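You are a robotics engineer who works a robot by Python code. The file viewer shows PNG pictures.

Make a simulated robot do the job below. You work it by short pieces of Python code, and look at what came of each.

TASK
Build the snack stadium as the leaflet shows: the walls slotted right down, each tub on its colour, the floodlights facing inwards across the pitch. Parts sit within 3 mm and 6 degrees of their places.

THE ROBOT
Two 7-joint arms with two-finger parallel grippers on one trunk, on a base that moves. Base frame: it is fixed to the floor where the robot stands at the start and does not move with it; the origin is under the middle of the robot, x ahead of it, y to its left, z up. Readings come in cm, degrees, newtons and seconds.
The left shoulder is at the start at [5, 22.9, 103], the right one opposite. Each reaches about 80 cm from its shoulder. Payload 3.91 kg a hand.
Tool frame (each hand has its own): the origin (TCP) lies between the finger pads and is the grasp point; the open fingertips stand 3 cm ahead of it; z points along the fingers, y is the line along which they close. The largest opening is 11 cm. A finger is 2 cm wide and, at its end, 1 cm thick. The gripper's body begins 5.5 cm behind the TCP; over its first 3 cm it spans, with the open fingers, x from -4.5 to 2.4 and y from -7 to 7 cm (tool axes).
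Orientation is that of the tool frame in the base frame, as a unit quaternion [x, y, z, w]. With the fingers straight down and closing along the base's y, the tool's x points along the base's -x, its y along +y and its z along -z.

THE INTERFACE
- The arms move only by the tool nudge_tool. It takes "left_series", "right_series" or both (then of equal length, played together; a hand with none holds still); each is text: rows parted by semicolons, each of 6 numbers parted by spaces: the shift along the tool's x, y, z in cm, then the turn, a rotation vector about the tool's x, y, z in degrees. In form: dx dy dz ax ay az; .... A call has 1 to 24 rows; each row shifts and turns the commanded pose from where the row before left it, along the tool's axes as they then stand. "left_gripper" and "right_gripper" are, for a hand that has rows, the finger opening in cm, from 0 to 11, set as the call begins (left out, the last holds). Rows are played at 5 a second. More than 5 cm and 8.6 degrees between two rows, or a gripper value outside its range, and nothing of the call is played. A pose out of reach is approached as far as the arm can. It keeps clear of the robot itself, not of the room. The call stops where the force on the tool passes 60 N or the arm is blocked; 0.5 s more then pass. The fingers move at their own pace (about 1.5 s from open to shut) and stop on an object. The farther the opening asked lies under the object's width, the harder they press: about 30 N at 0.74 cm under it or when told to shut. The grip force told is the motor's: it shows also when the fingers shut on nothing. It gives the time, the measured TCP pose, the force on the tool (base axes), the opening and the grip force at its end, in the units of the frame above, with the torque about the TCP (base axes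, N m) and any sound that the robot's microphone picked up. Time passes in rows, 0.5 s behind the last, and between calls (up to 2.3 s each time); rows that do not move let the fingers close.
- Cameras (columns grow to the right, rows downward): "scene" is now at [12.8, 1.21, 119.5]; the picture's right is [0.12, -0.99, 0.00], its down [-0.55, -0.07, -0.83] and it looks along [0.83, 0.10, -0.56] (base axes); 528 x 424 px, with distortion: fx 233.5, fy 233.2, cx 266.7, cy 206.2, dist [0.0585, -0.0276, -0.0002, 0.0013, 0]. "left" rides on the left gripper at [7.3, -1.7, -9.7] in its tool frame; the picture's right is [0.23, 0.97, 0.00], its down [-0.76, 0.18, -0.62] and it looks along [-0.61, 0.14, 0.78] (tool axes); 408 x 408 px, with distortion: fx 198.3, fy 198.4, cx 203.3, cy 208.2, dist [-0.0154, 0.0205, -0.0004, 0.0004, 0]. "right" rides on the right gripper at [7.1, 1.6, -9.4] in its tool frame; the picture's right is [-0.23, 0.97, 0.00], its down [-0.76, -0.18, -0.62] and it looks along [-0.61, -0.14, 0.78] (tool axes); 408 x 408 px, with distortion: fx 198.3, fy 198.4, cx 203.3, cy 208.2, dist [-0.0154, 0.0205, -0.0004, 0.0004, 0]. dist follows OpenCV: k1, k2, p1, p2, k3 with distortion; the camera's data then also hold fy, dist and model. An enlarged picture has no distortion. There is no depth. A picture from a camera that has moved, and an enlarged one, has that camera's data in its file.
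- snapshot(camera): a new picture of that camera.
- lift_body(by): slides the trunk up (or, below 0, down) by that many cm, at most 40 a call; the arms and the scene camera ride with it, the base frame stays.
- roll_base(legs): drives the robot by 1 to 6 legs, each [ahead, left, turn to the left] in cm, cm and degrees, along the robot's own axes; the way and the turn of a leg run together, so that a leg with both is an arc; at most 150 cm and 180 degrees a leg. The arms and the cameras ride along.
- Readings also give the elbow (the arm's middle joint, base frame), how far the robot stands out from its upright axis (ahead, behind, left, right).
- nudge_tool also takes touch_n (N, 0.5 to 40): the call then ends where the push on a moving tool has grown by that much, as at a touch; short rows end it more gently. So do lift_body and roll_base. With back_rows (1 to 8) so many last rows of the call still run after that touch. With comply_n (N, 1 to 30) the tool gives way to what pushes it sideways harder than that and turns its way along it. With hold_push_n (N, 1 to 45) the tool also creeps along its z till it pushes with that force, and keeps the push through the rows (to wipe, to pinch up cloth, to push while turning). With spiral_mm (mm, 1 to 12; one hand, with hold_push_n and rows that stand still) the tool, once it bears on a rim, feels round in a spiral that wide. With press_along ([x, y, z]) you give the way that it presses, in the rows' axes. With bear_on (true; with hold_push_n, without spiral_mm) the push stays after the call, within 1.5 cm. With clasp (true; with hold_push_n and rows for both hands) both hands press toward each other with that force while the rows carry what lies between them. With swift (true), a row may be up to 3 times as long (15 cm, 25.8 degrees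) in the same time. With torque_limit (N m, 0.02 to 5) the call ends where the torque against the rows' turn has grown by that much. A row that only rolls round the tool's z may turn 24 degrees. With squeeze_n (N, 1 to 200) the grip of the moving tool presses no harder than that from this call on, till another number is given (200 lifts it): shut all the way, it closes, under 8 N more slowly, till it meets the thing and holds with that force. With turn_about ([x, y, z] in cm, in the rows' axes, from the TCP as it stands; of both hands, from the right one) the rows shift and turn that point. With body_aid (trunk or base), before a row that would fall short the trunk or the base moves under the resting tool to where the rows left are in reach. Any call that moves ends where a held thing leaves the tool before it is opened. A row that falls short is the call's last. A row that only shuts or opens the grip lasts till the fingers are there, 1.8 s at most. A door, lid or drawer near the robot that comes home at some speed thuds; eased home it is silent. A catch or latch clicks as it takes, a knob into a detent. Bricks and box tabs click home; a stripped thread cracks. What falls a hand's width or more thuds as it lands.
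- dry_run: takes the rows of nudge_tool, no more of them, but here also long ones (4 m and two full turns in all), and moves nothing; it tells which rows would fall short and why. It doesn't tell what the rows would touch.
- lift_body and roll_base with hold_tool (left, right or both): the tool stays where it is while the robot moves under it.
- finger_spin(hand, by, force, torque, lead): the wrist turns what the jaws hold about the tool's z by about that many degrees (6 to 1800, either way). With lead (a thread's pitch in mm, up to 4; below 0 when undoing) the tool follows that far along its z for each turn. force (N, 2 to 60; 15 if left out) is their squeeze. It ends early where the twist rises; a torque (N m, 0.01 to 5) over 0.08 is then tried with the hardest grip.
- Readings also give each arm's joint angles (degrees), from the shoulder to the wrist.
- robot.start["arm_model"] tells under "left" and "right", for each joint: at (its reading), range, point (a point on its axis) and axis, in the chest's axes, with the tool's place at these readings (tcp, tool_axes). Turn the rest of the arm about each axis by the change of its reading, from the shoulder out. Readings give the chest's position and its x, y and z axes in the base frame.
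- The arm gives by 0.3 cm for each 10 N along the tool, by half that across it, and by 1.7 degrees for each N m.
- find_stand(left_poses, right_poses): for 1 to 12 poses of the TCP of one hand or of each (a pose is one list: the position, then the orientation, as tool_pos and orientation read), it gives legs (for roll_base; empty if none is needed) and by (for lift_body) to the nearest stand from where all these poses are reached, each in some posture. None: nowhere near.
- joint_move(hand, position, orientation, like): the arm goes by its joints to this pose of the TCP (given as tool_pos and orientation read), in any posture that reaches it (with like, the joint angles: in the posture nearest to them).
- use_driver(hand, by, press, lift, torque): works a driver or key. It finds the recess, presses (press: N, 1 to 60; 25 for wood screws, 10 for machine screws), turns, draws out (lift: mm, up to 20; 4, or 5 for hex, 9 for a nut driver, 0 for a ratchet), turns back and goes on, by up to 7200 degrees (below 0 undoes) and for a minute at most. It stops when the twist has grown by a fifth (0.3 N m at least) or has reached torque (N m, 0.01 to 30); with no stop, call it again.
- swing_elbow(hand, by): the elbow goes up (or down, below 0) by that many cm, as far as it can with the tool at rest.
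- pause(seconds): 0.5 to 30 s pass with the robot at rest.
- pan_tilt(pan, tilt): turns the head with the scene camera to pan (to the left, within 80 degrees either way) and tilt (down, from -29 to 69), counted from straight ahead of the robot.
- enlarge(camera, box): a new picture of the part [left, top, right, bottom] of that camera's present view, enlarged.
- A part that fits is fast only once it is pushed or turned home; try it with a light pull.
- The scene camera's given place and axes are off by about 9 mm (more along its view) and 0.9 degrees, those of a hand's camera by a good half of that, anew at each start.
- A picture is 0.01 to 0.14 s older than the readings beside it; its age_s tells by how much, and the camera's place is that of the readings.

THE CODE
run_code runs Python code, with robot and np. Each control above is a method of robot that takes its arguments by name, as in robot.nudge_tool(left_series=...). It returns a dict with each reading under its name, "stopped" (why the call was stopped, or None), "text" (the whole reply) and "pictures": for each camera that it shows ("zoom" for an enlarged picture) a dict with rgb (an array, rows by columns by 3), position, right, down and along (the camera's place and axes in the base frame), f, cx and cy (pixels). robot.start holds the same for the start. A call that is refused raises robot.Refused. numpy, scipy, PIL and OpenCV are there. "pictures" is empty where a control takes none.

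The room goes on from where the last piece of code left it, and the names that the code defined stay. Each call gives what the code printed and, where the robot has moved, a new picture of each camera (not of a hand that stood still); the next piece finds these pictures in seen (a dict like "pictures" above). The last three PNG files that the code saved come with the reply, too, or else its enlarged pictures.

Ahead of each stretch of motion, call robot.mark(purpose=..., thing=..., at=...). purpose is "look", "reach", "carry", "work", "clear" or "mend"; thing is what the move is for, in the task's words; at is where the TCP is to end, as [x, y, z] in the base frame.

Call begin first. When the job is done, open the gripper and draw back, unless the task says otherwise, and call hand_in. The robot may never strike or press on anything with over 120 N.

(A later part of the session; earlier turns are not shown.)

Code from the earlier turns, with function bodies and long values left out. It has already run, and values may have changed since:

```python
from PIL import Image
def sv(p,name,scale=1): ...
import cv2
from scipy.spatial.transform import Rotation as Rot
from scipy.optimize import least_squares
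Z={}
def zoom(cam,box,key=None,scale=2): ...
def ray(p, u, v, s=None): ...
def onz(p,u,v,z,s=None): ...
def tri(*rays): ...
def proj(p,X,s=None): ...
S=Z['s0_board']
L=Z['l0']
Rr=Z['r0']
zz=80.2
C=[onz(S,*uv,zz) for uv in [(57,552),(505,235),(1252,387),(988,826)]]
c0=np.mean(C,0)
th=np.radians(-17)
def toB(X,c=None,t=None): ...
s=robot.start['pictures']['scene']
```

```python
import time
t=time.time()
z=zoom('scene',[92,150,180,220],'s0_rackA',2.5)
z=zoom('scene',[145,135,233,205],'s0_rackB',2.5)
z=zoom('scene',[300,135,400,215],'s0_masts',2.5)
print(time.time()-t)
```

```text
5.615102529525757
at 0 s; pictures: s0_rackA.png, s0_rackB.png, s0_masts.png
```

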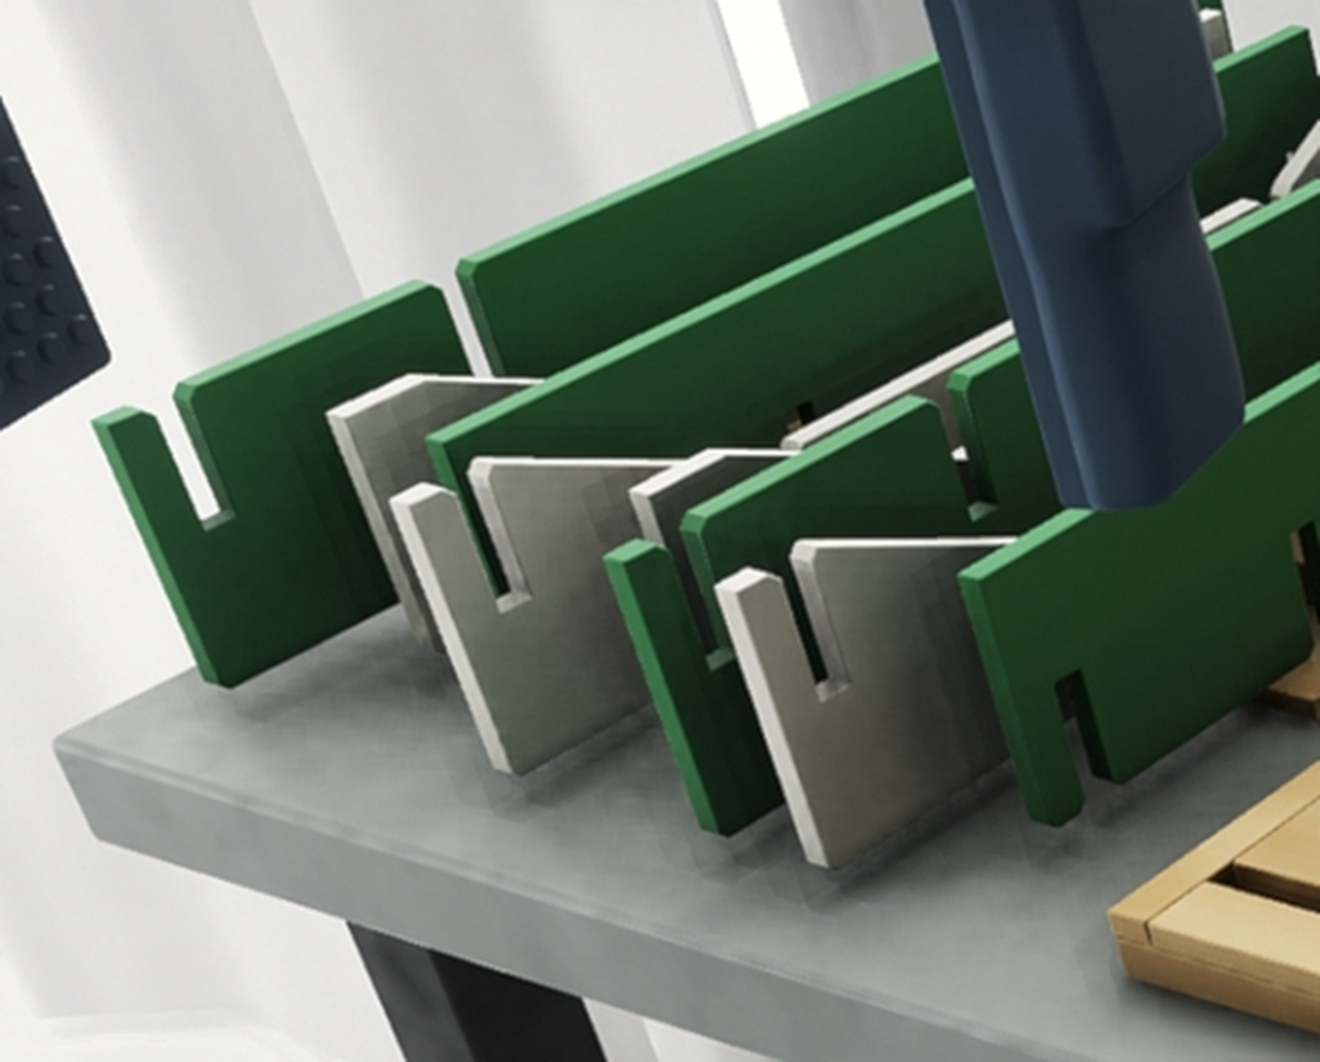

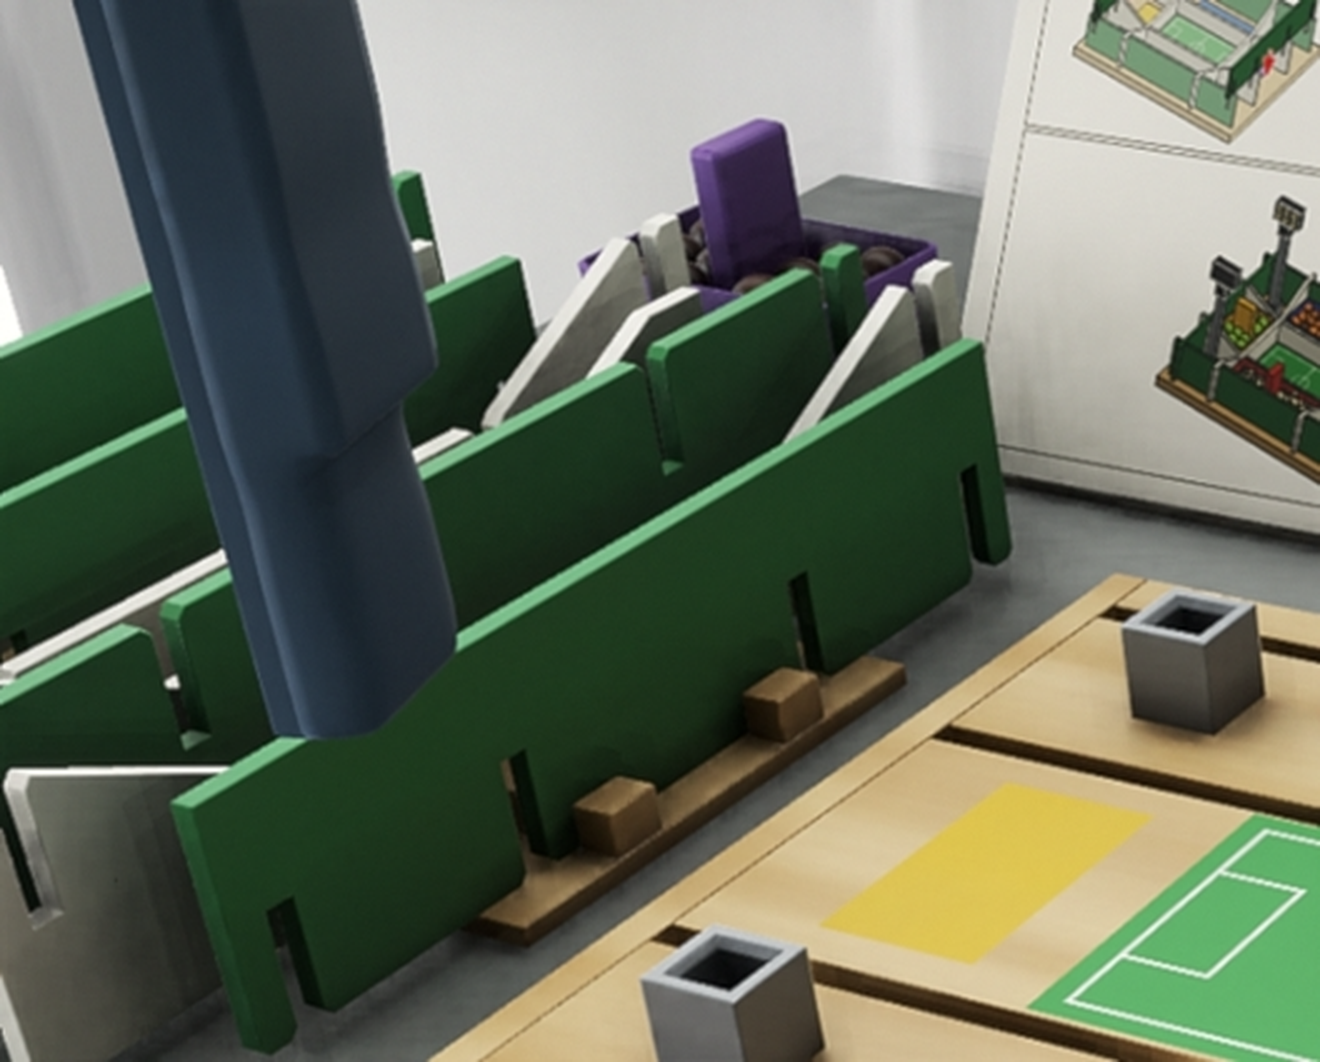

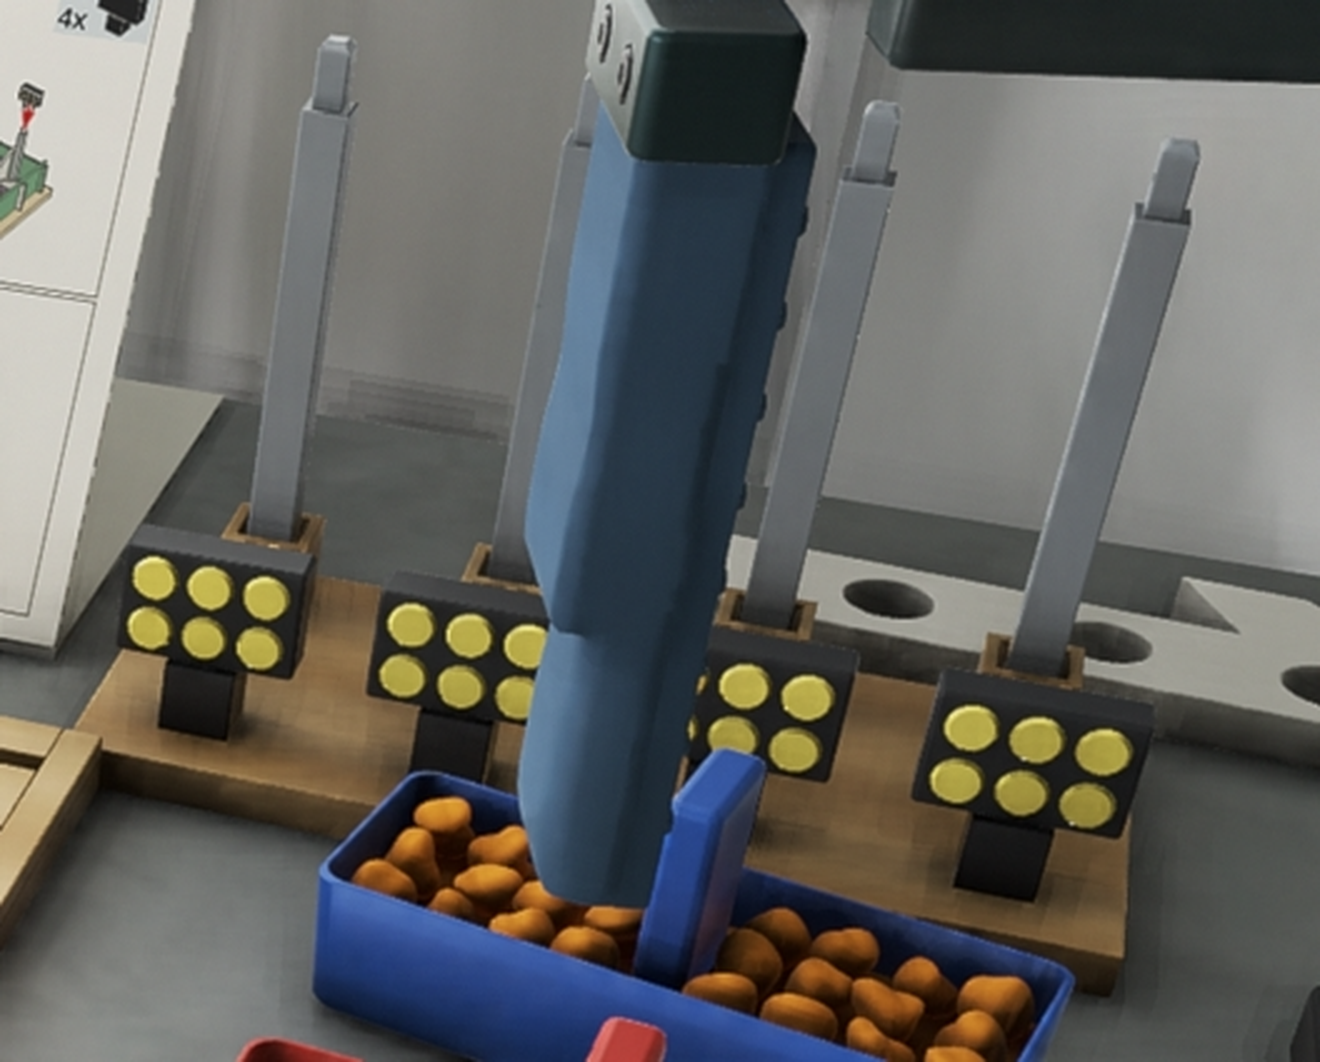

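```python
import pickle
SIZE={'scene':(528,424),'left':(408,408),'right':(408,408)}
def mosaic(cam,box,mag=6.0):
    W,H=SIZE[cam]; tw,thh=W/mag,H/mag
    l,t,r_,b=box
    nx=max(1,int(np.ceil((r_-l-tw)/(tw*0.93)))+1); ny=max(1,int(np.ceil((b-t-thh)/(thh*0.93)))+1)
    xs=np.linspace(l,max(l,r_-tw),nx); ys=np.linspace(t,max(t,b-thh),ny)
    tiles=[]
    for y in ys:
        for x in xs:
            x=min(x,W-tw); y=min(y,H-thh)
            tiles.append(robot.enlarge(camera=cam,box=[float(x),float(y),float(x+tw),float(y+thh)])['pictures']['zoom'])
    f=float(np.median([q['f'] for q in tiles]))
    x0=min(-q['cx']/q['f'] for q in tiles)*f; x1=max((q['rgb'].shape[1]-q['cx'])/q['f'] for q in tiles)*f
    y0=min(-q['cy']/q['f'] for q in tiles)*f; y1=max((q['rgb'].shape[0]-q['cy'])/q['f'] for q in tiles)*f
    Wm,Hm=int(x1-x0),int(y1-y0)
    acc=np.zeros((Hm,Wm,3),np.float32); wt=np.zeros((Hm,Wm),np.float32)
    for q in tiles:
        s=f/q['f']; M=np.array([[s,0,-x0-s*q['cx']],[0,s,-y0-s*q['cy']]])
        h,w=q['rgb'].shape[:2]
        ww=np.minimum.outer(np.minimum(np.arange(h),h-1-np.arange(h)),np.minimum(np.arange(w),w-1-np.arange(w))).astype(np.float32)
        ww=np.clip(ww-1,0,12)
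        wi=cv2.warpAffine(ww,M,(Wm,Hm)); acc+=cv2.warpAffine(q['rgb'].astype(np.float32),M,(Wm,Hm),flags=cv2.INTER_CUBIC)*wi[...,None]; wt+=wi
    p={k:v for k,v in tiles[0].items() if k!='rgb'}
    p.update(rgb=np.clip(acc/np.maximum(wt,1e-6)[...,None],0,255).astype(np.uint8),f=f,cx=-x0,cy=-y0,scale=1,cam=cam,mask=wt>0.5)
    return p
Z['S0']=mosaic('scene',[90,125,420,262])
print(Z['S0']['rgb'].shape); sv(Z['S0'],'a.png',1)
AM=robot.start['arm_model']
def fk(h,q):
    m=AM[h]; R=np.eye(3); t=np.zeros(3); pts=[]
    for i in range(7):
        a=np.array(m['axis'][i]); a=a/np.linalg.norm(a); p=np.array(m['point'][i])
        pts.append(R@p+t)
        Ri=Rot.from_rotvec(a*np.radians(q[i]-m['at'][i])).as_matrix()
        t=t+R@(p-Ri@p); R=R@Ri
    return R@np.array(m['tcp'])+t, R@np.array(m['tool_axes']).T, np.array(pts)
def Rdown(yaw,tilt=0):
    # fingers down; yaw 0: tool x = -base x; tilt>0: fingers lean towards the tool's -x (forward)
    return Rot.from_euler('z',yaw,degrees=True).as_matrix()@np.diag([-1.,1,-1])@Rot.from_euler('y',-tilt,degrees=True).as_matrix()
def ik(h,P,R,q0=None,w=0.002):
    m=AM[h]; rg=np.array(m['range']); q0=np.array(m['at'] if q0 is None else q0,float)
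    q0=np.clip(q0,rg[:,0]+2.1,rg[:,1]-2.1)
    def res(q):
        p,Rq,_=fk(h,q); return np.r_[p-P,Rot.from_matrix(Rq@R.T).as_rotvec()*30,(q-q0)*w]
    s=least_squares(res,q0,bounds=(rg[:,0]+2,rg[:,1]-2))
    return s.x,np.linalg.norm(s.fun[:6])
print(Rdown(0,30))
for yaw in (0,90,-90,180):
  for P in ([30,8,-20],[52,8,-20],[42,48,-20],[40,-8,-20]):
    q,e=ik('left',np.array(P,float),Rdown(yaw)); print(yaw,P,q.round(0),round(e,2))
```

```text
(825, 1964, 3)
[[-0.866  0.     0.5  ]
 [ 0.     1.     0.   ]
 [-0.5    0.    -0.866]]
0 [30, 8, -20] [ 89.  33. -91. 131. -92.  89. -82.] 0.0
0 [52, 8, -20] [  91.   22.  -93.   80.  -89.   88. -122.] 0.0
0 [42, 48, -20] [  94.   80.  -96.   93.  -89.   88. -166.] 0.0
0 [40, -8, -20] [ 91.   2. -93.  88. -89.  87. -94.] 0.0
90 [30, 8, -20] [ 88.  33. -90. 131. -92.  90.   8.] 0.0
90 [52, 8, -20] [ 91.  22. -93.  80. -89.  87. -32.] 0.0
90 [42, 48, -20] [ 94.  80. -96.  93. -89.  88. -76.] 0.0
90 [40, -8, -20] [ 91.   2. -93.  88. -88.  87.  -4.] 0.0
-90 [30, 8, -20] [  95.   32.  -97.  131.  -90.   84. -170.] 0.6
-90 [52, 8, -20] [ 121.   13. -136.  108.  -90.   46. -170.] 12.62
-90 [42, 48, -20] [ 118.   59. -145.  129. -124.   70. -170.] 24.82
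-90 [40, -8, -20] [  95.    2.  -97.   97.  -90.   83. -170.] 4.54
180 [30, 8, -20] [ 86.  33. -88. 131. -93.  92.  98.] 0.0
180 [52, 8, -20] [ 91.  22. -94.  80. -88.  87.  58.] 0.0
180 [42, 48, -20] [ 94.  80. -96.  93. -89.  88.  14.] 0.0
180 [40, -8, -20] [ 94.   1. -96.  88. -86.  84.  86.] 0.0
at 0 s; pictures: a.png
```

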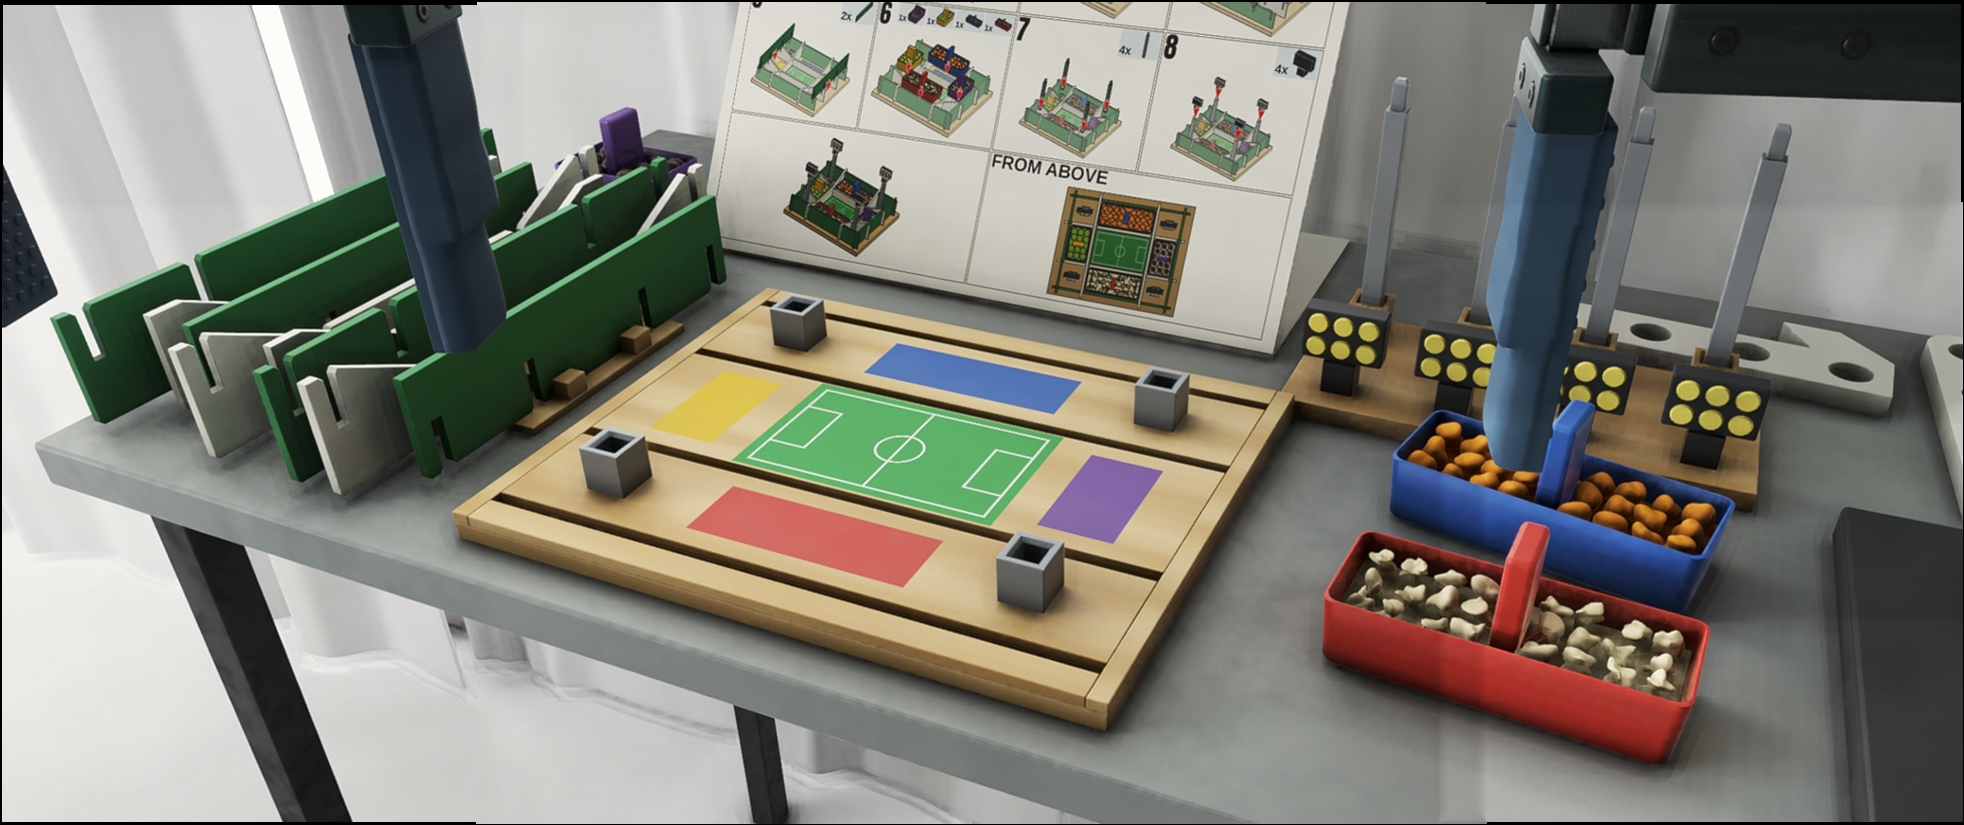

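```python
M=Z['S0']
def onvert(p,u,v,xy):
    o,d=ray(p,u,v); t=((np.array(xy[:2])-o[:2])@d[:2])/(d[:2]@d[:2]); X=o+t*d; return X[2],np.linalg.norm(X[:2]-xy[:2])
X=onz(M,1108,706,80.2); print(X,onvert(M,1106,729,X))
zt=78.85
th=np.radians(-16.8)
for n,uv in dict(leafBL=(715,252),leafBR=(1273,352),leafback=(1349,239),tabNL=(35,446),tabFL=(655,130),tabN=(1190,815),rackN=(532,434),rackF=(684,331),red=(1662,761),red2=(1326,657),blue=(1394,514),hold=(1756,507)).items():
    print(n,toB(onz(M,*uv,zt)))
# walls near bottom corner and top corner
for n,b,t in [('w1',(432,477),(401,381)),('w2',(340,493),(305,385)),('w3',(302,480),(260,373)),('w5',(214,457),(175,351)),('w8',(103,422),(57,320))]:
    X=onz(M,*b,zt+0.5); print(n,toB(X),onvert(M,*t,X))
X=onz(M,722,282,zt+.5);print(toB(X),onvert(M,716,198,X))
for n,b,t in [('sock',(1045,612),(1046,566))]:
    X=onz(M,*b,80.2); print(n,toB(X),onvert(M,*t,X))
s=robot.start['pictures']['scene']
for uv in [(218,90),(322,97)]:
    o,d=ray(s,*uv)
    for t in (75,80,85,90,95): print(uv,toB(o+t*d))
```

```text
[55.672  4.14  80.2  ] (np.float64(78.92565751082013), np.float64(0.054337829212656695))
leafBL [19.254 25.333 78.85 ]
leafBR [ 20.711 -14.189  78.85 ]
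leafback [ 39.133 -14.332  78.85 ]
tabNL [-16.815  44.327  78.85 ]
tabFL [37.758 44.304 78.85 ]
tabN [-16.947 -21.921  78.85 ]
rackN [-4.943 20.462 78.85 ]
rackF [ 8.588 20.179 78.85 ]
red [ -6.535 -38.352  78.85 ]
red2 [ -5.716 -24.345  78.85 ]
blue [  6.49  -24.673  78.85 ]
hold [ 14.537 -41.397  78.85 ]
w1 [-11.016  21.645  79.35 ] (np.float64(85.08332991921691), np.float64(0.13186579862444692))
w2 [-14.05   24.843  79.35 ] (np.float64(85.64641428083044), np.float64(0.05996214512967932))
w3 [-13.943  27.59   79.35 ] (np.float64(85.71064122382215), np.float64(0.17409837495305133))
w5 [-14.189  33.65   79.35 ] (np.float64(85.66440555791709), np.float64(0.09909334630920091))
w8 [-14.08   42.326  79.35 ] (np.float64(85.6342484464094), np.float64(0.06685692918222257))
[14.581 21.433 79.35 ] (np.float64(85.14225637205865), np.float64(0.3649421189257035))
sock [ -9.356 -12.431  80.2  ] (np.float64(82.7460008610364), np.float64(0.05020207505332997))
(218, 90) [  7.323   9.487 109.799]
(218, 90) [ 11.417  12.284 109.152]
(218, 90) [ 15.512  15.08  108.506]
(218, 90) [ 19.606  17.876 107.859]
(218, 90) [ 23.7    20.672 107.212]
(322, 97) [ 18.504 -17.459 108.086]
(322, 97) [ 23.343 -16.46  107.325]
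(322, 97) [ 28.183 -15.46  106.564]
(322, 97) [ 33.022 -14.46  105.803]
(322, 97) [ 37.862 -13.46  105.042]
at 0 s; pictures: none, as the robot has not moved
```

```python
robot.mark(purpose='look',thing='stadium board and the way to the table',at=[41.6,25.1,106.1])
r=robot.pan_tilt(pan=4,tilt=52)
print(r['text'])
```

```text
time_s: 1.2
left_tool_pos: [41.58, 25.07, 106.06]
left_orientation: [-0.001, 1.0, 0.0, 0.0]
left_ft_force: [0.0, 0.4, 0.1]
left_moment: [0.01, 0.01, -0.04]
left_finger_gap: 11.03
left_grip_force: 0.1
left_joint angles: [113.4, 50.8, -79.7, 98.4, -69.5, 115.2, -126.3]
left_elbow: [24.04, 45.55, 111.48]
right_tool_pos: [40.14, -11.3, 105.68]
right_orientation: [0.001, 1.0, 0.001, 0.001]
right_ft_force: [-0.1, -0.6, -0.6]
right_moment: [-0.02, 0.0, 0.0]
right_finger_gap: 10.99
right_grip_force: 0.1
right_joint angles: [105.9, 30.1, -69.5, 98.6, -70.4, 115.2, -104.6]
right_elbow: [31.45, -36.96, 111.6]
trunk travel left (down, up): [-25.0, 25.3]
robot x, y, heading: [-0.22, 0.18, 0.0]
stands out: [46.4, 29.5, 52.3, 43.6]
chest position: [-0.01, -0.06, 103.02]
chest axes: [[1.0, 0.0, 0.0], [0.0, 1.0, 0.0], [0.0, 0.0, 1.0]]
head pan, tilt: [3.9, 52.0]
at 1 s; pictures: scene
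```

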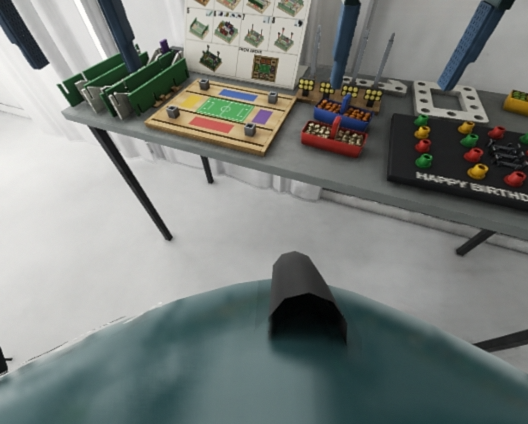

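```python
z=zoom('right',[100,0,260,100],'a',2)
print({k:v for k,v in z.items() if k!='rgb'})
Z['S1']=mosaic('scene',[55,15,390,160]); sv(Z['S1'],'b.png',1)
print({k:v for k,v in Z['S1'].items() if k not in('rgb','mask')})
print({k:v for k,v in r.items() if k not in('text','pictures')})
def quat(R): return Rot.from_matrix(R).as_quat()
def fromB(b,c=None,t=None):
    c=c0 if c is None else c; t=th if t is None else t
    return np.array([c[0]+b[0]*np.cos(t)-b[1]*np.sin(t),c[1]+b[0]*np.sin(t)+b[1]*np.cos(t),b[2]])
ps=[list(fromB(b))+list(quat(Rdown(-16.8+y))) for b,y in [((2,42,87),0),((2,22,87),0),((12,0,86),90),((-12,0,86),90),((0,-15,86),0),((12,0,98),90),((2,42,96),0)]]
print(robot.find_stand(left_poses=[[float(x) for x in p] for p in ps])['text'])
```

```text
{'position': array([ 33.  ,  -9.49, 115.14]), 'right': array([0.228, 0.974, 0.001]), 'down': array([ 0.762, -0.179,  0.623]), 'along': array([ 0.607, -0.141, -0.782]), 'f': 504.3, 'cx': 263.3, 'cy': 524.8, 'age_s': 0.034, 'scale': 2, 'cam': 'right'}
{'position': array([ 11.21,   0.57, 116.56]), 'right': array([ 0.069, -0.998,  0.   ]), 'down': array([-0.787, -0.054, -0.615]), 'along': array([ 0.614,  0.042, -0.788]), 'f': 1425.8, 'cx': 1263.7704617109225, 'cy': 1144.2668681048415, 'age_s': 0.029, 'scale': 1, 'cam': 'scene'}
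{'stopped': None, 'time_s': 1.2, 'left_tool_pos': [41.58, 25.07, 106.06], 'left_orientation': [-0.001, 1.0, 0.0, 0.0], 'left_ft_force': [0.0, 0.4, 0.1], 'left_moment': [0.01, 0.01, -0.04], 'left_finger_gap': 11.03, 'left_grip_force': 0.1, 'left_joint angles': [113.4, 50.8, -79.7, 98.4, -69.5, 115.2, -126.3], 'left_elbow': [24.04, 45.55, 111.48], 'right_tool_pos': [40.14, -11.3, 105.68], 'right_orientation': [0.001, 1.0, 0.001, 0.001], 'right_ft_force': [-0.1, -0.6, -0.6], 'right_moment': [-0.02, 0.0, 0.0], 'right_finger_gap': 10.99, 'right_grip_force': 0.1, 'right_joint angles': [105.9, 30.1, -69.5, 98.6, -70.4, 115.2, -104.6], 'right_elbow': [31.45, -36.96, 111.6], 'trunk travel left (down, up)': [-25.0, 25.3], 'robot x, y, heading': [-0.22, 0.18, 0.0], 'stands out': [46.4, 29.5, 52.3, 43.6], 'chest position': [-0.01, -0.06, 103.02], 'chest axes': [[1.0, 0.0, 0.0], [0.0, 1.0, 0.0], [0.0, 0.0, 1.0]], 'head pan, tilt': [3.9, 52.0]}
legs: [[37.5, 15.0, 0.0], [0.0, 0.0, -15.0]]
by: 10.0
at 1 s; pictures: scene, a.png
```

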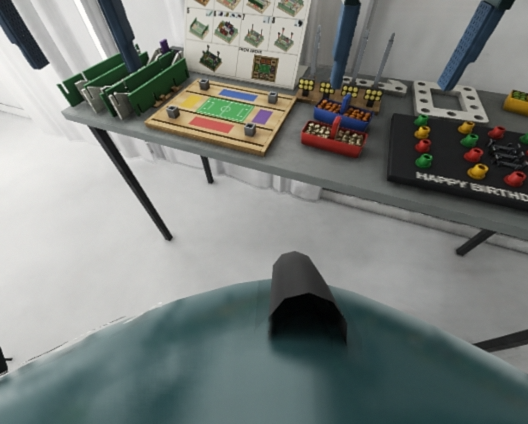

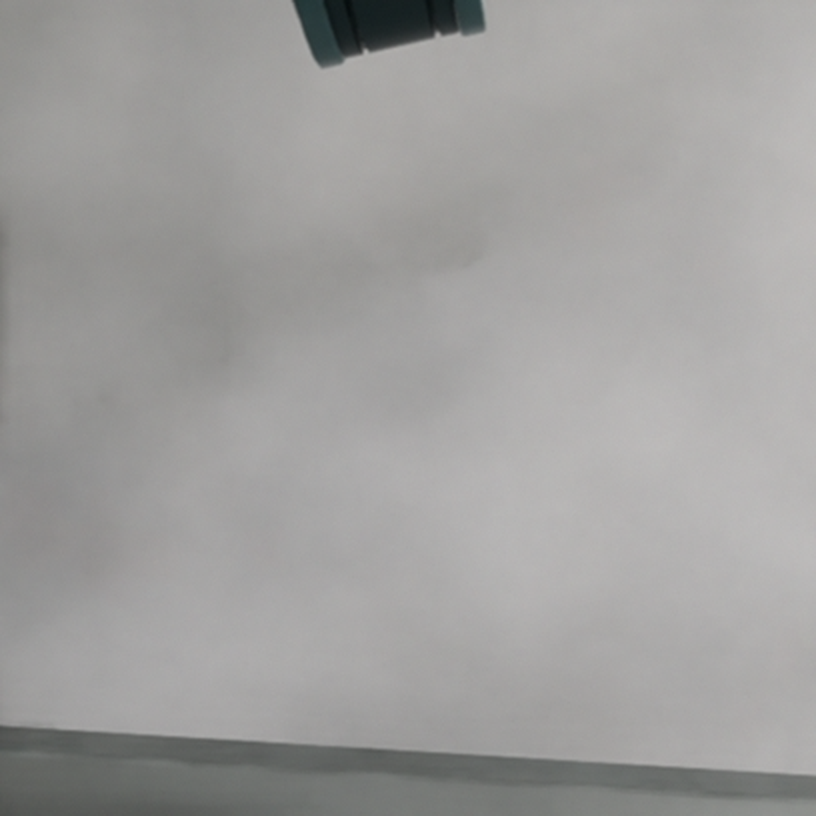

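```python
def leg_to(cur,tgt):
    x,y,h=cur; X,Y,H=tgt; t=np.radians(H-h); a=np.radians(h)
    d=np.array([[np.cos(a),np.sin(a)],[-np.sin(a),np.cos(a)]])@np.array([X-x,Y-y])
    if abs(t)>1e-4:
        V=np.array([[np.sin(t),-(1-np.cos(t))],[1-np.cos(t),np.sin(t)]])/t; d=np.linalg.solve(V,d)
    return [round(float(d[0]),2),round(float(d[1]),2),round(float(H-h),2)]
T=fromB((-42,-2,0)); leg=leg_to((0,0,0),(T[0],T[1],-16.8)); print(T,leg)
robot.mark(purpose='reach',thing='stand before the stadium board',at=[float(v) for v in fromB((-0.4,23,106))])
r=robot.roll_base(legs=[leg]); print(r['text'])
```

```text
[33.177 26.873  0.   ] [29.0, 31.54, -16.8]
time_s: 4.4
left_tool_pos: [81.27, 37.98, 106.09]
left_orientation: [0.15, 0.989, 0.0, 0.0]
left_ft_force: [0.7, -0.1, -0.2]
left_moment: [-0.03, -0.01, 0.06]
left_finger_gap: 11.03
left_grip_force: 0.1
left_joint angles: [113.4, 50.8, -79.7, 98.4, -69.5, 115.2, -126.3]
left_elbow: [70.74, 62.68, 111.29]
right_tool_pos: [68.94, 3.68, 105.71]
right_orientation: [0.15, 0.989, 0.001, 0.0]
right_ft_force: [-0.1, 0.2, -0.5]
right_moment: [0.01, 0.01, 0.02]
right_finger_gap: 10.99
right_grip_force: 0.0
right_joint angles: [105.9, 30.1, -69.5, 98.6, -70.4, 115.2, -104.6]
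right_elbow: [53.29, -18.57, 111.13]
trunk travel left (down, up): [-25.0, 25.3]
robot x, y, heading: [34.04, 26.37, -17.5]
stands out: [46.5, 29.5, 52.4, 43.6]
chest position: [33.99, 26.39, 103.05]
chest axes: [[0.9546, -0.2978, -0.0003], [0.2978, 0.9546, -0.0004], [0.0004, 0.0003, 1.0]]
head pan, tilt: [3.9, 52.1]
at 4 s; pictures: scene, right, left
```

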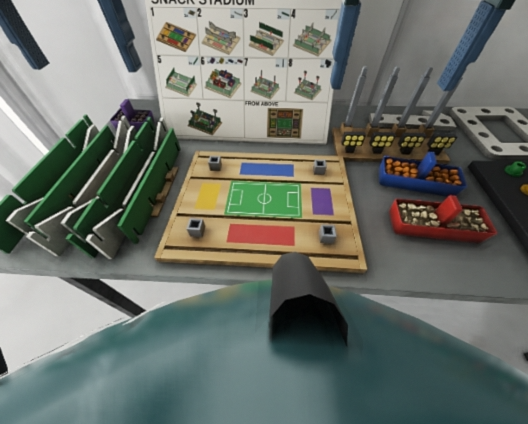

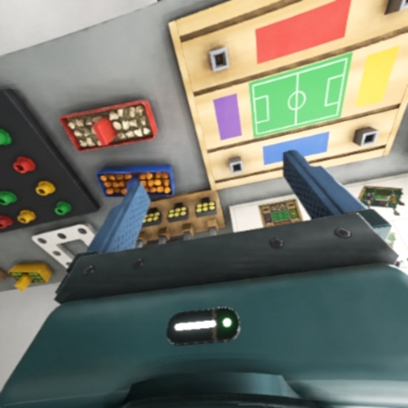

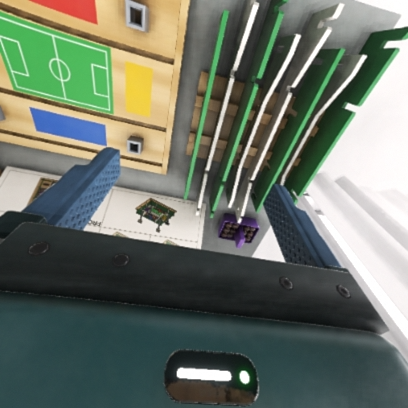

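```python
RD={}
def strip(r): return {k:v for k,v in r.items() if k not in('pictures','text')}
last=strip(r)
def mos(key,cam,box,mag=6.0):
    p=mosaic(cam,box,mag); p['rd']=dict(last); Z[key]=p; return p
def show(p,name,box=None,maxw=1500,maxh=1200,s=None):
    im=p['rgb'] if isinstance(p,dict) else p
    if box is None: box=(0,0,im.shape[1],im.shape[0])
    l,t,r_,b=[int(v) for v in box]; l=max(l,0);t=max(t,0)
    im=im[t:b,l:r_]
    if s is None: s=min(maxw/im.shape[1],maxh/im.shape[0])
    Image.fromarray(cv2.resize(im,None,fx=s,fy=s,interpolation=cv2.INTER_CUBIC if s>1 else cv2.INTER_AREA)).save(name+'.png')
    print(name,'origin',l,t,'scale',round(s,4))
mos('S2','scene',[0,60,510,285]); mos('L2','left',[0,0,408,255]); mos('R2','right',[50,0,408,255])
show(Z['S2'],'a',s=0.6); show(Z['L2'],'b',s=0.7); show(Z['R2'],'c',s=0.7)
```

```text
a origin 0 0 scale 0.6
b origin 0 0 scale 0.7
c origin 0 0 scale 0.7
at 4 s; pictures: a.png, b.png, c.png
```

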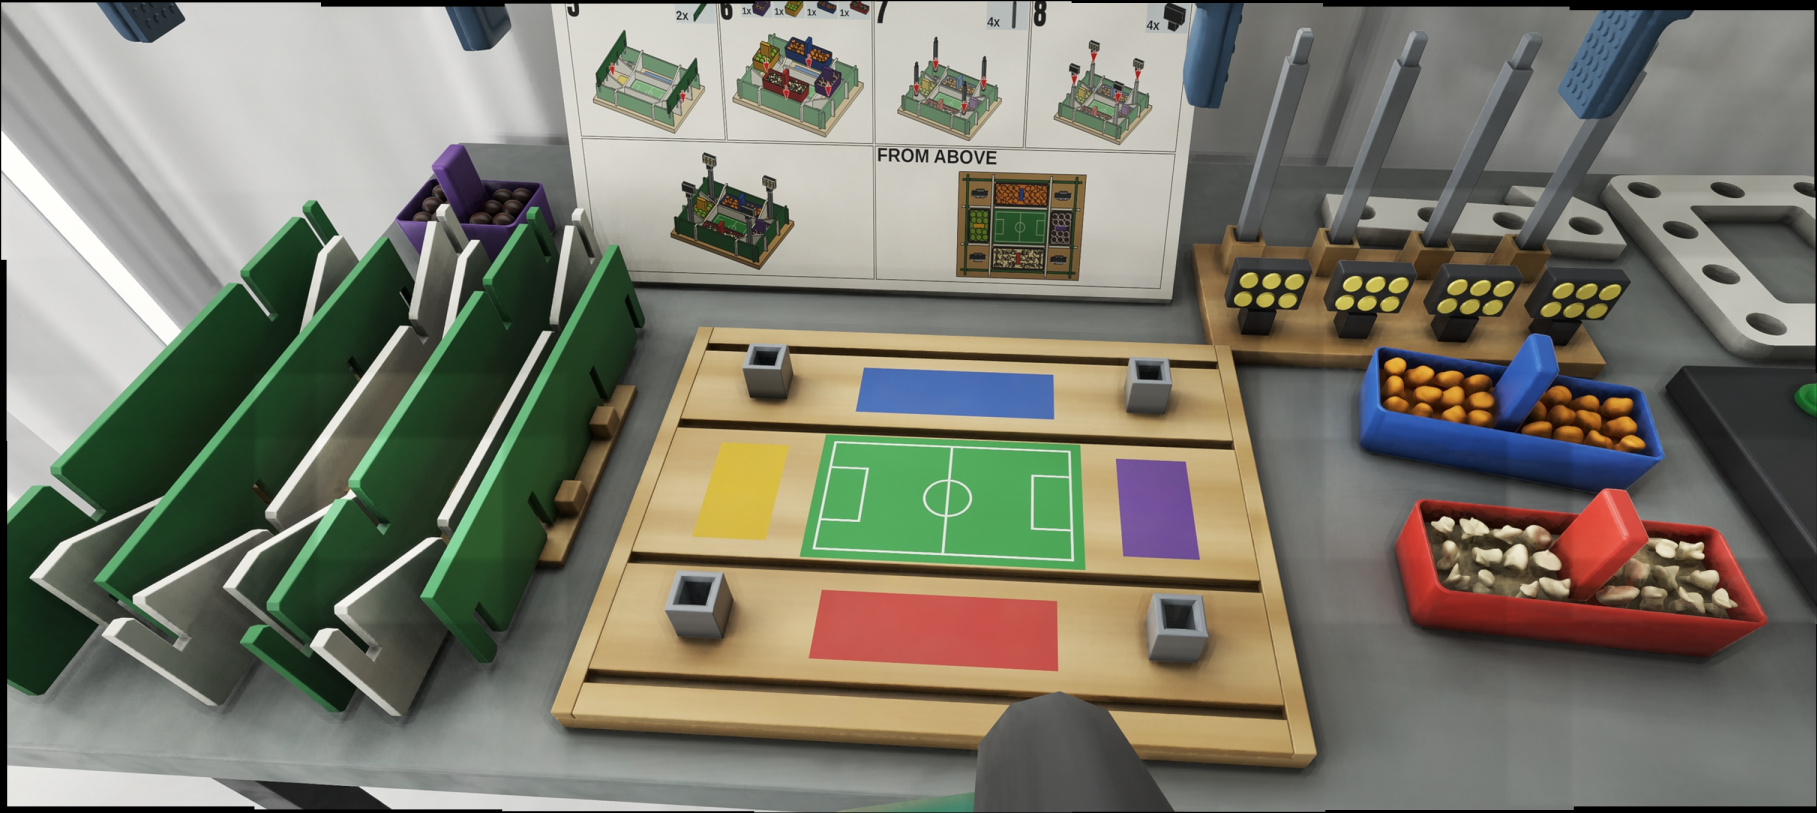

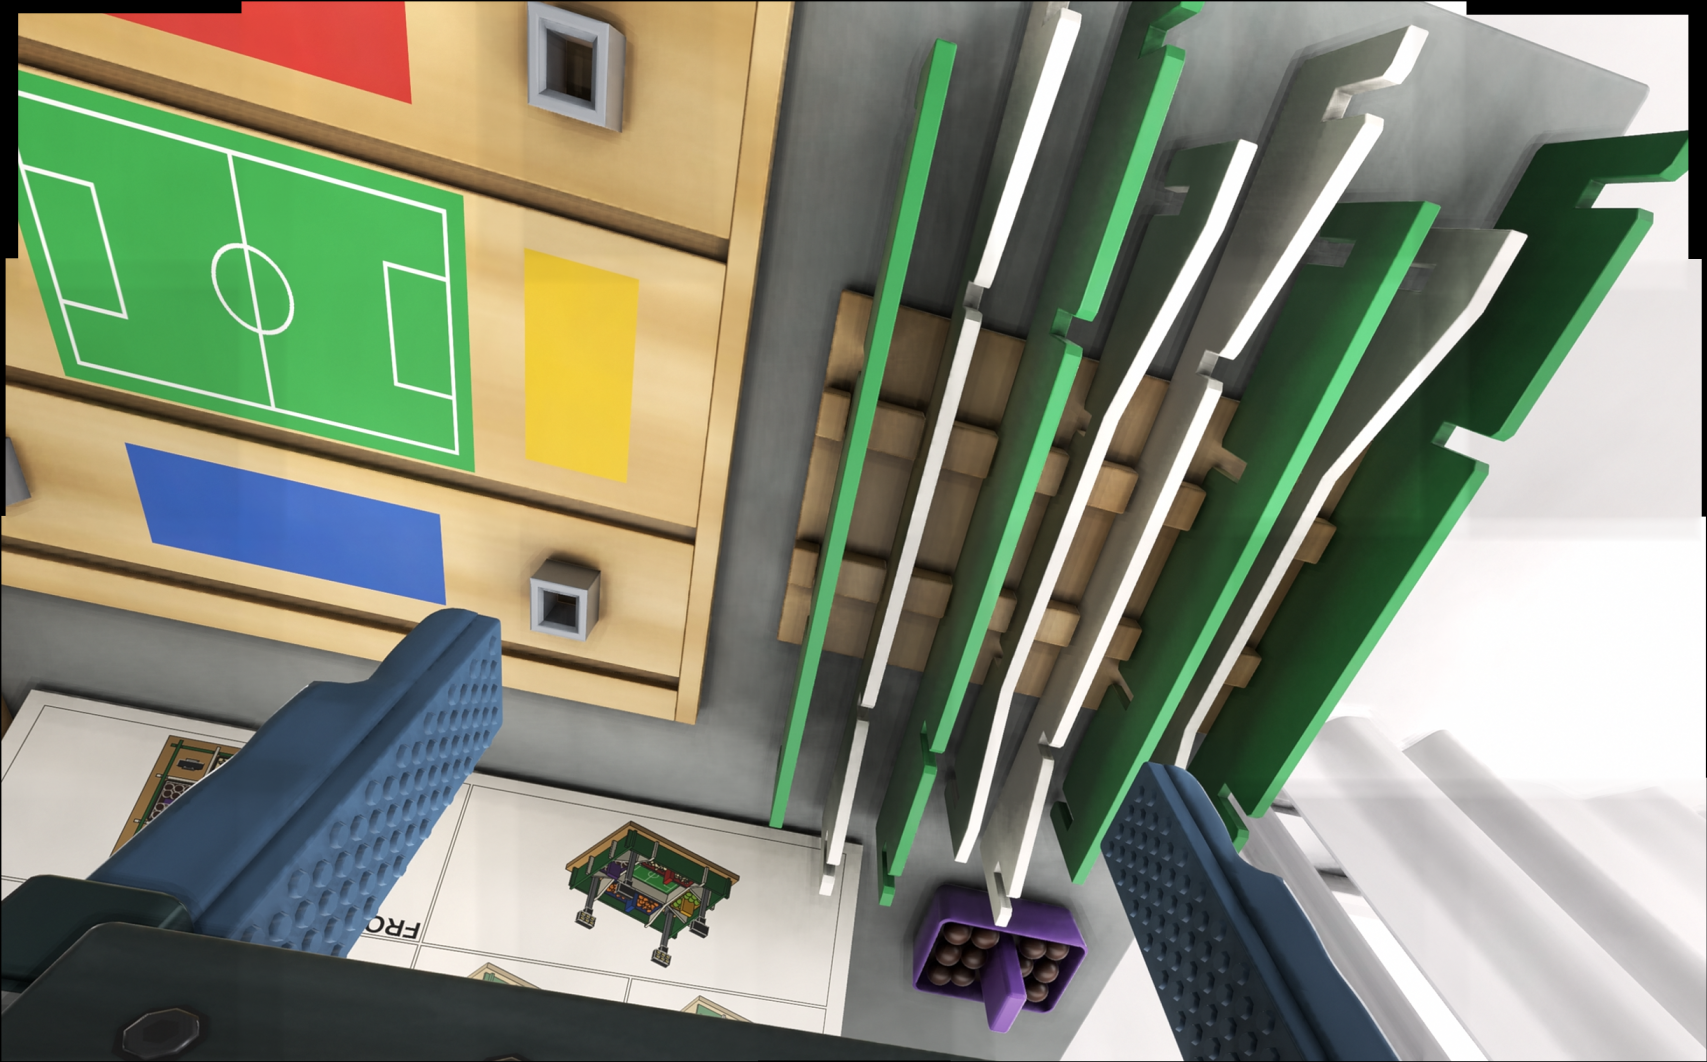

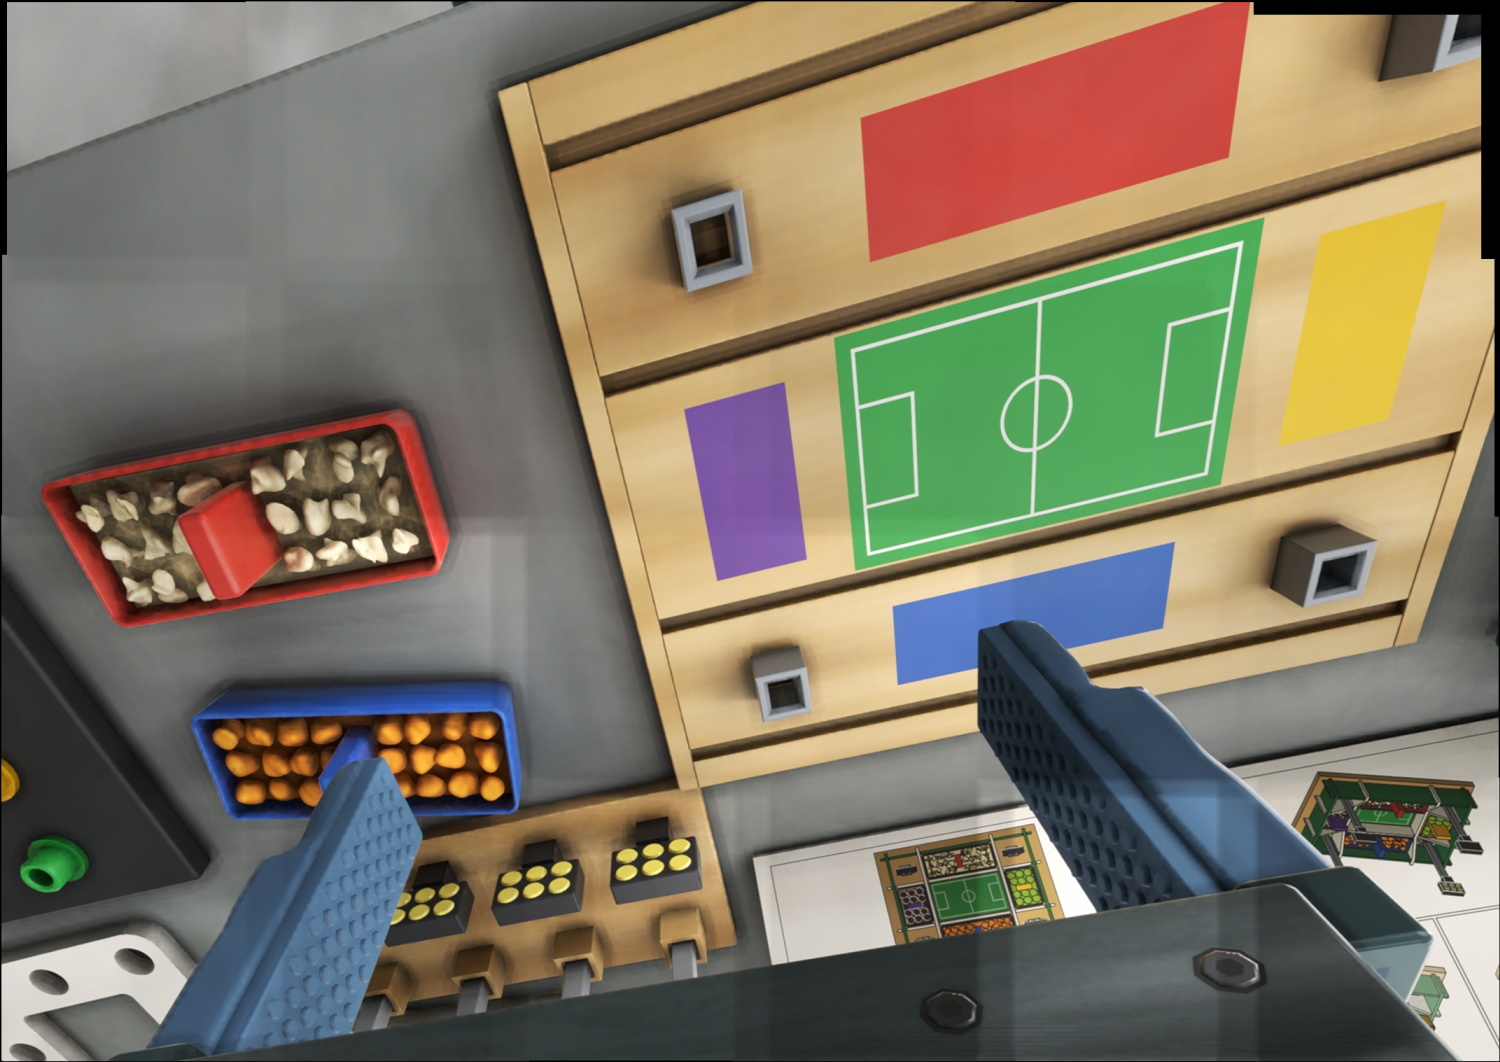

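```python
from scipy.ndimage import map_coordinates
def T_(R,t):
    T=np.eye(4);T[:3,:3]=R;T[:3,3]=t;return T
def Tv(v): return T_(Rot.from_rotvec(np.radians(v[3:6])).as_matrix(),v[:3])
def vT(T): return np.r_[T[:3,3],np.degrees(Rot.from_matrix(T[:3,:3]).as_rotvec())]
inv=np.linalg.inv
def Tcam(p):
    R=np.stack([p['right'],p['down'],p['along']],1); u,_,vt=np.linalg.svd(R); return T_(u@vt,p['position'])
def Ttool(rd,h): return T_(Rot.from_quat(rd[h+'_orientation']).as_matrix(),rd[h+'_tool_pos'])
def ap(T,X): X=np.asarray(X,float); return X@T[:3,:3].T+T[:3,3]
def pj(p,Tc,X):
    c=ap(inv(Tc),np.atleast_2d(X)); return np.stack([c[:,0]/c[:,2]*p['f']+p['cx'],c[:,1]/c[:,2]*p['f']+p['cy']],1)
def ry(p,Tc,u,v):
    d=Tc[:3,:3]@np.array([(u-p['cx'])/p['f'],(v-p['cy'])/p['f'],1]); return Tc[:3,3].copy(),d/np.linalg.norm(d)
def hit(p,Tc,u,v,ax,val):
    o,d=ry(p,Tc,u,v); return o+d*(val-o[ax])/d[ax]
SH=np.array([4.52,7.27,6.4,10.4,5.88,3.44,9.5,13.23])
def rects(s):
    px,py,r1,r2,ry_,yx,y1,y2=s
    return {'g':(-px,px,-py,py),'r':(-r2,-r1,-ry_,ry_),'b':(r1,r2,-ry_,ry_),'y':(-yx,yx,y1,y2),'p':(-yx,yx,-y2,-y1)}
def pedges(s):
    E=[]
    for k,(a,b,c,d) in rects(s).items():
        P=np.array([[a,c,0],[b,c,0],[b,d,0],[a,d,0]]); ctr=P.mean(0)
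        for i in range(4): E.append((k,P[i],P[(i+1)%4],ctr))
    return E
def cls(c):
    hsv=cv2.cvtColor(np.clip(c,0,255).astype(np.float32).reshape(-1,1,3)/255,cv2.COLOR_RGB2HSV).reshape(-1,3); h,s,v=hsv.T
    o=np.full(len(h),'?')
    o[(h>22)&(h<50)&(s>0.18)&(s<0.68)&(v>0.3)]='w'
    o[(h>42.5)&(h<58)&(s>0.6)&(v>0.4)]='y'
    o[((h<12)|(h>348))&(s>0.45)&(v>0.3)]='r'
    o[(h>205)&(h<235)&(s>0.42)&(v>0.42)]='b'
    o[(h>255)&(h<290)&(s>0.3)&(v>0.25)]='p'
    o[(h>110)&(h<150)&(s>0.35)&(v>0.36)]='g'
    return o
def samp(p,U):
    if 'f32' not in p: p['f32']=[cv2.GaussianBlur(p['rgb'][...,k].astype(np.float32),(0,0),0.7) for k in range(3)]
    return np.stack([map_coordinates(p['f32'][k],[U[...,1],U[...,0]],order=1,cval=0) for k in range(3)],-1)
def find_patch_edges(p,Tc,w,s=None,step=0.3,only=None):
    s=SH if s is None else s; out=[]; H,W=p['rgb'].shape[:2]
    ts=np.arange(-w-6,w+6.01,1.0)
    for ei,(k,A,B,ctr) in enumerate(pedges(s)):
        if only and k not in only: continue
        n=int(np.linalg.norm(B-A)/step); X=A+(B-A)*np.linspace(0.06,0.94,n)[:,None]
        ok=ap(inv(Tc),X)[:,2]>3
        if ok.sum()<2: continue
        X=X[ok];U=pj(p,Tc,X); d=U[-1]-U[0]; d/=np.linalg.norm(d); nn=np.array([-d[1],d[0]])
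        if nn@(pj(p,Tc,X[0]+0.05*(ctr-X[0]))[0]-U[0])>0: nn=-nn
        for u in U:
            if not(8<u[0]<W-8 and 8<u[1]<H-8): continue
            c=samp(p,u+ts[:,None]*nn); cl=cls(c)
            cand=[i for i in range(4,len(ts)-5) if cl[i-3]==k and cl[i-4]==k and cl[i+4]=='w' and cl[i+3]=='w']
            if not cand: continue
            i0=min(cand,key=lambda i:abs(ts[i])); run=[i for i in cand if abs(i-i0)<7]; i=int(round(np.mean(run)))
            if i<5 or i>len(ts)-6: continue
            ci=c[i-5:i-2].mean(0); co=c[i+3:i+6].mean(0); a=(c[i-3:i+4]-ci)@(co-ci)/((co-ci)@(co-ci))
            t=ts[i+3]+0.5-np.clip(a,0,1).sum()
            out.append((ei,*(u+t*nn)))
    return np.array(out)
def lineres(p,Tc,A,B,uv):
    Ti=inv(Tc); a=ap(Ti,A); b=ap(Ti,B); n=np.cross(a,b)
    x=np.stack([(uv[:,0]-p['cx'])/p['f'],(uv[:,1]-p['cy'])/p['f'],np.ones(len(uv))],1)
    return (n*x).sum(1)/np.linalg.norm(n[:,:2],axis=1)*p['f']
def patchres(p,Tc,D,s):
    E=pedges(s); A=np.array([e[1] for e in E]);B=np.array([e[2] for e in E]); i=D[:,0].astype(int)
    return lineres(p,Tc,A[i],B[i],D[:,1:])
def fit_board(p,Tc,ws=(60,20,6,4),only=None,vb=True):
    T0=Tc.copy()
    for w in ws:
        D=find_patch_edges(p,Tc,w,only=only)
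        f=lambda v: np.r_[patchres(p,T0@Tv(v),D,SH),v*0.3]
        sol=least_squares(f,vT(inv(T0)@Tc),loss='soft_l1' if w>10 else 'cauchy',f_scale=max(w/6,0.5)); Tc=T0@Tv(sol.x)
    e=sol.fun[:-6]; p['TB']=Tc; p['D']=D[np.abs(e)<2]
    if vb: print('n',len(D),'med',np.median(np.abs(e)).round(2),'delta',sol.x)
    return Tc
TWB=T_(Rot.from_euler('z',-16.8,degrees=True).as_matrix(),[73.96,16.65,80.2])
for k in ['S0','S1','S2','L2','R2']: print(k,end=' '); fit_board(Z[k],inv(TWB)@Tcam(Z[k]))
```

```text
S0 n 448 med 0.7 delta [0. 0. 0. 0. 0. 0.]
S1 n 417 med 2.99 delta [-0.  0.  0. -0.  0.  0.]
S2 Traceback (most recent call last):
  File "code14", line 79, in <module>
    for k in ['S0','S1','S2','L2','R2']: print(k,end=' '); fit_board(Z[k],inv(TWB)@Tcam(Z[k]))
                                                           ~~~~~~~~~^^^^^^^^^^^^^^^^^^^^^^^^^^
  File "code14", line 74, in fit_board
    sol=least_squares(f,vT(inv(T0)@Tc),loss='soft_l1' if w>10 else 'cauchy',f_scale=max(w/6,0.5)); Tc=T0@Tv(sol.x)
  File "code14", line 73, in <lambda>
    f=lambda v: np.r_[patchres(p,T0@Tv(v),D,SH),v*0.3]
                      ~~~~~~~~^^^^^^^^^^^^^^^^^
  File "code14", line 67, in patchres
    E=pedges(s); A=np.array([e[1] for e in E]);B=np.array([e[2] for e in E]); i=D[:,0].astype(int)
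                                                                                ~^^^^^
IndexError: too many indices for array: array is 1-dimensional, but 2 were indexed
at 4 s; pictures: none, as the robot has not moved
```

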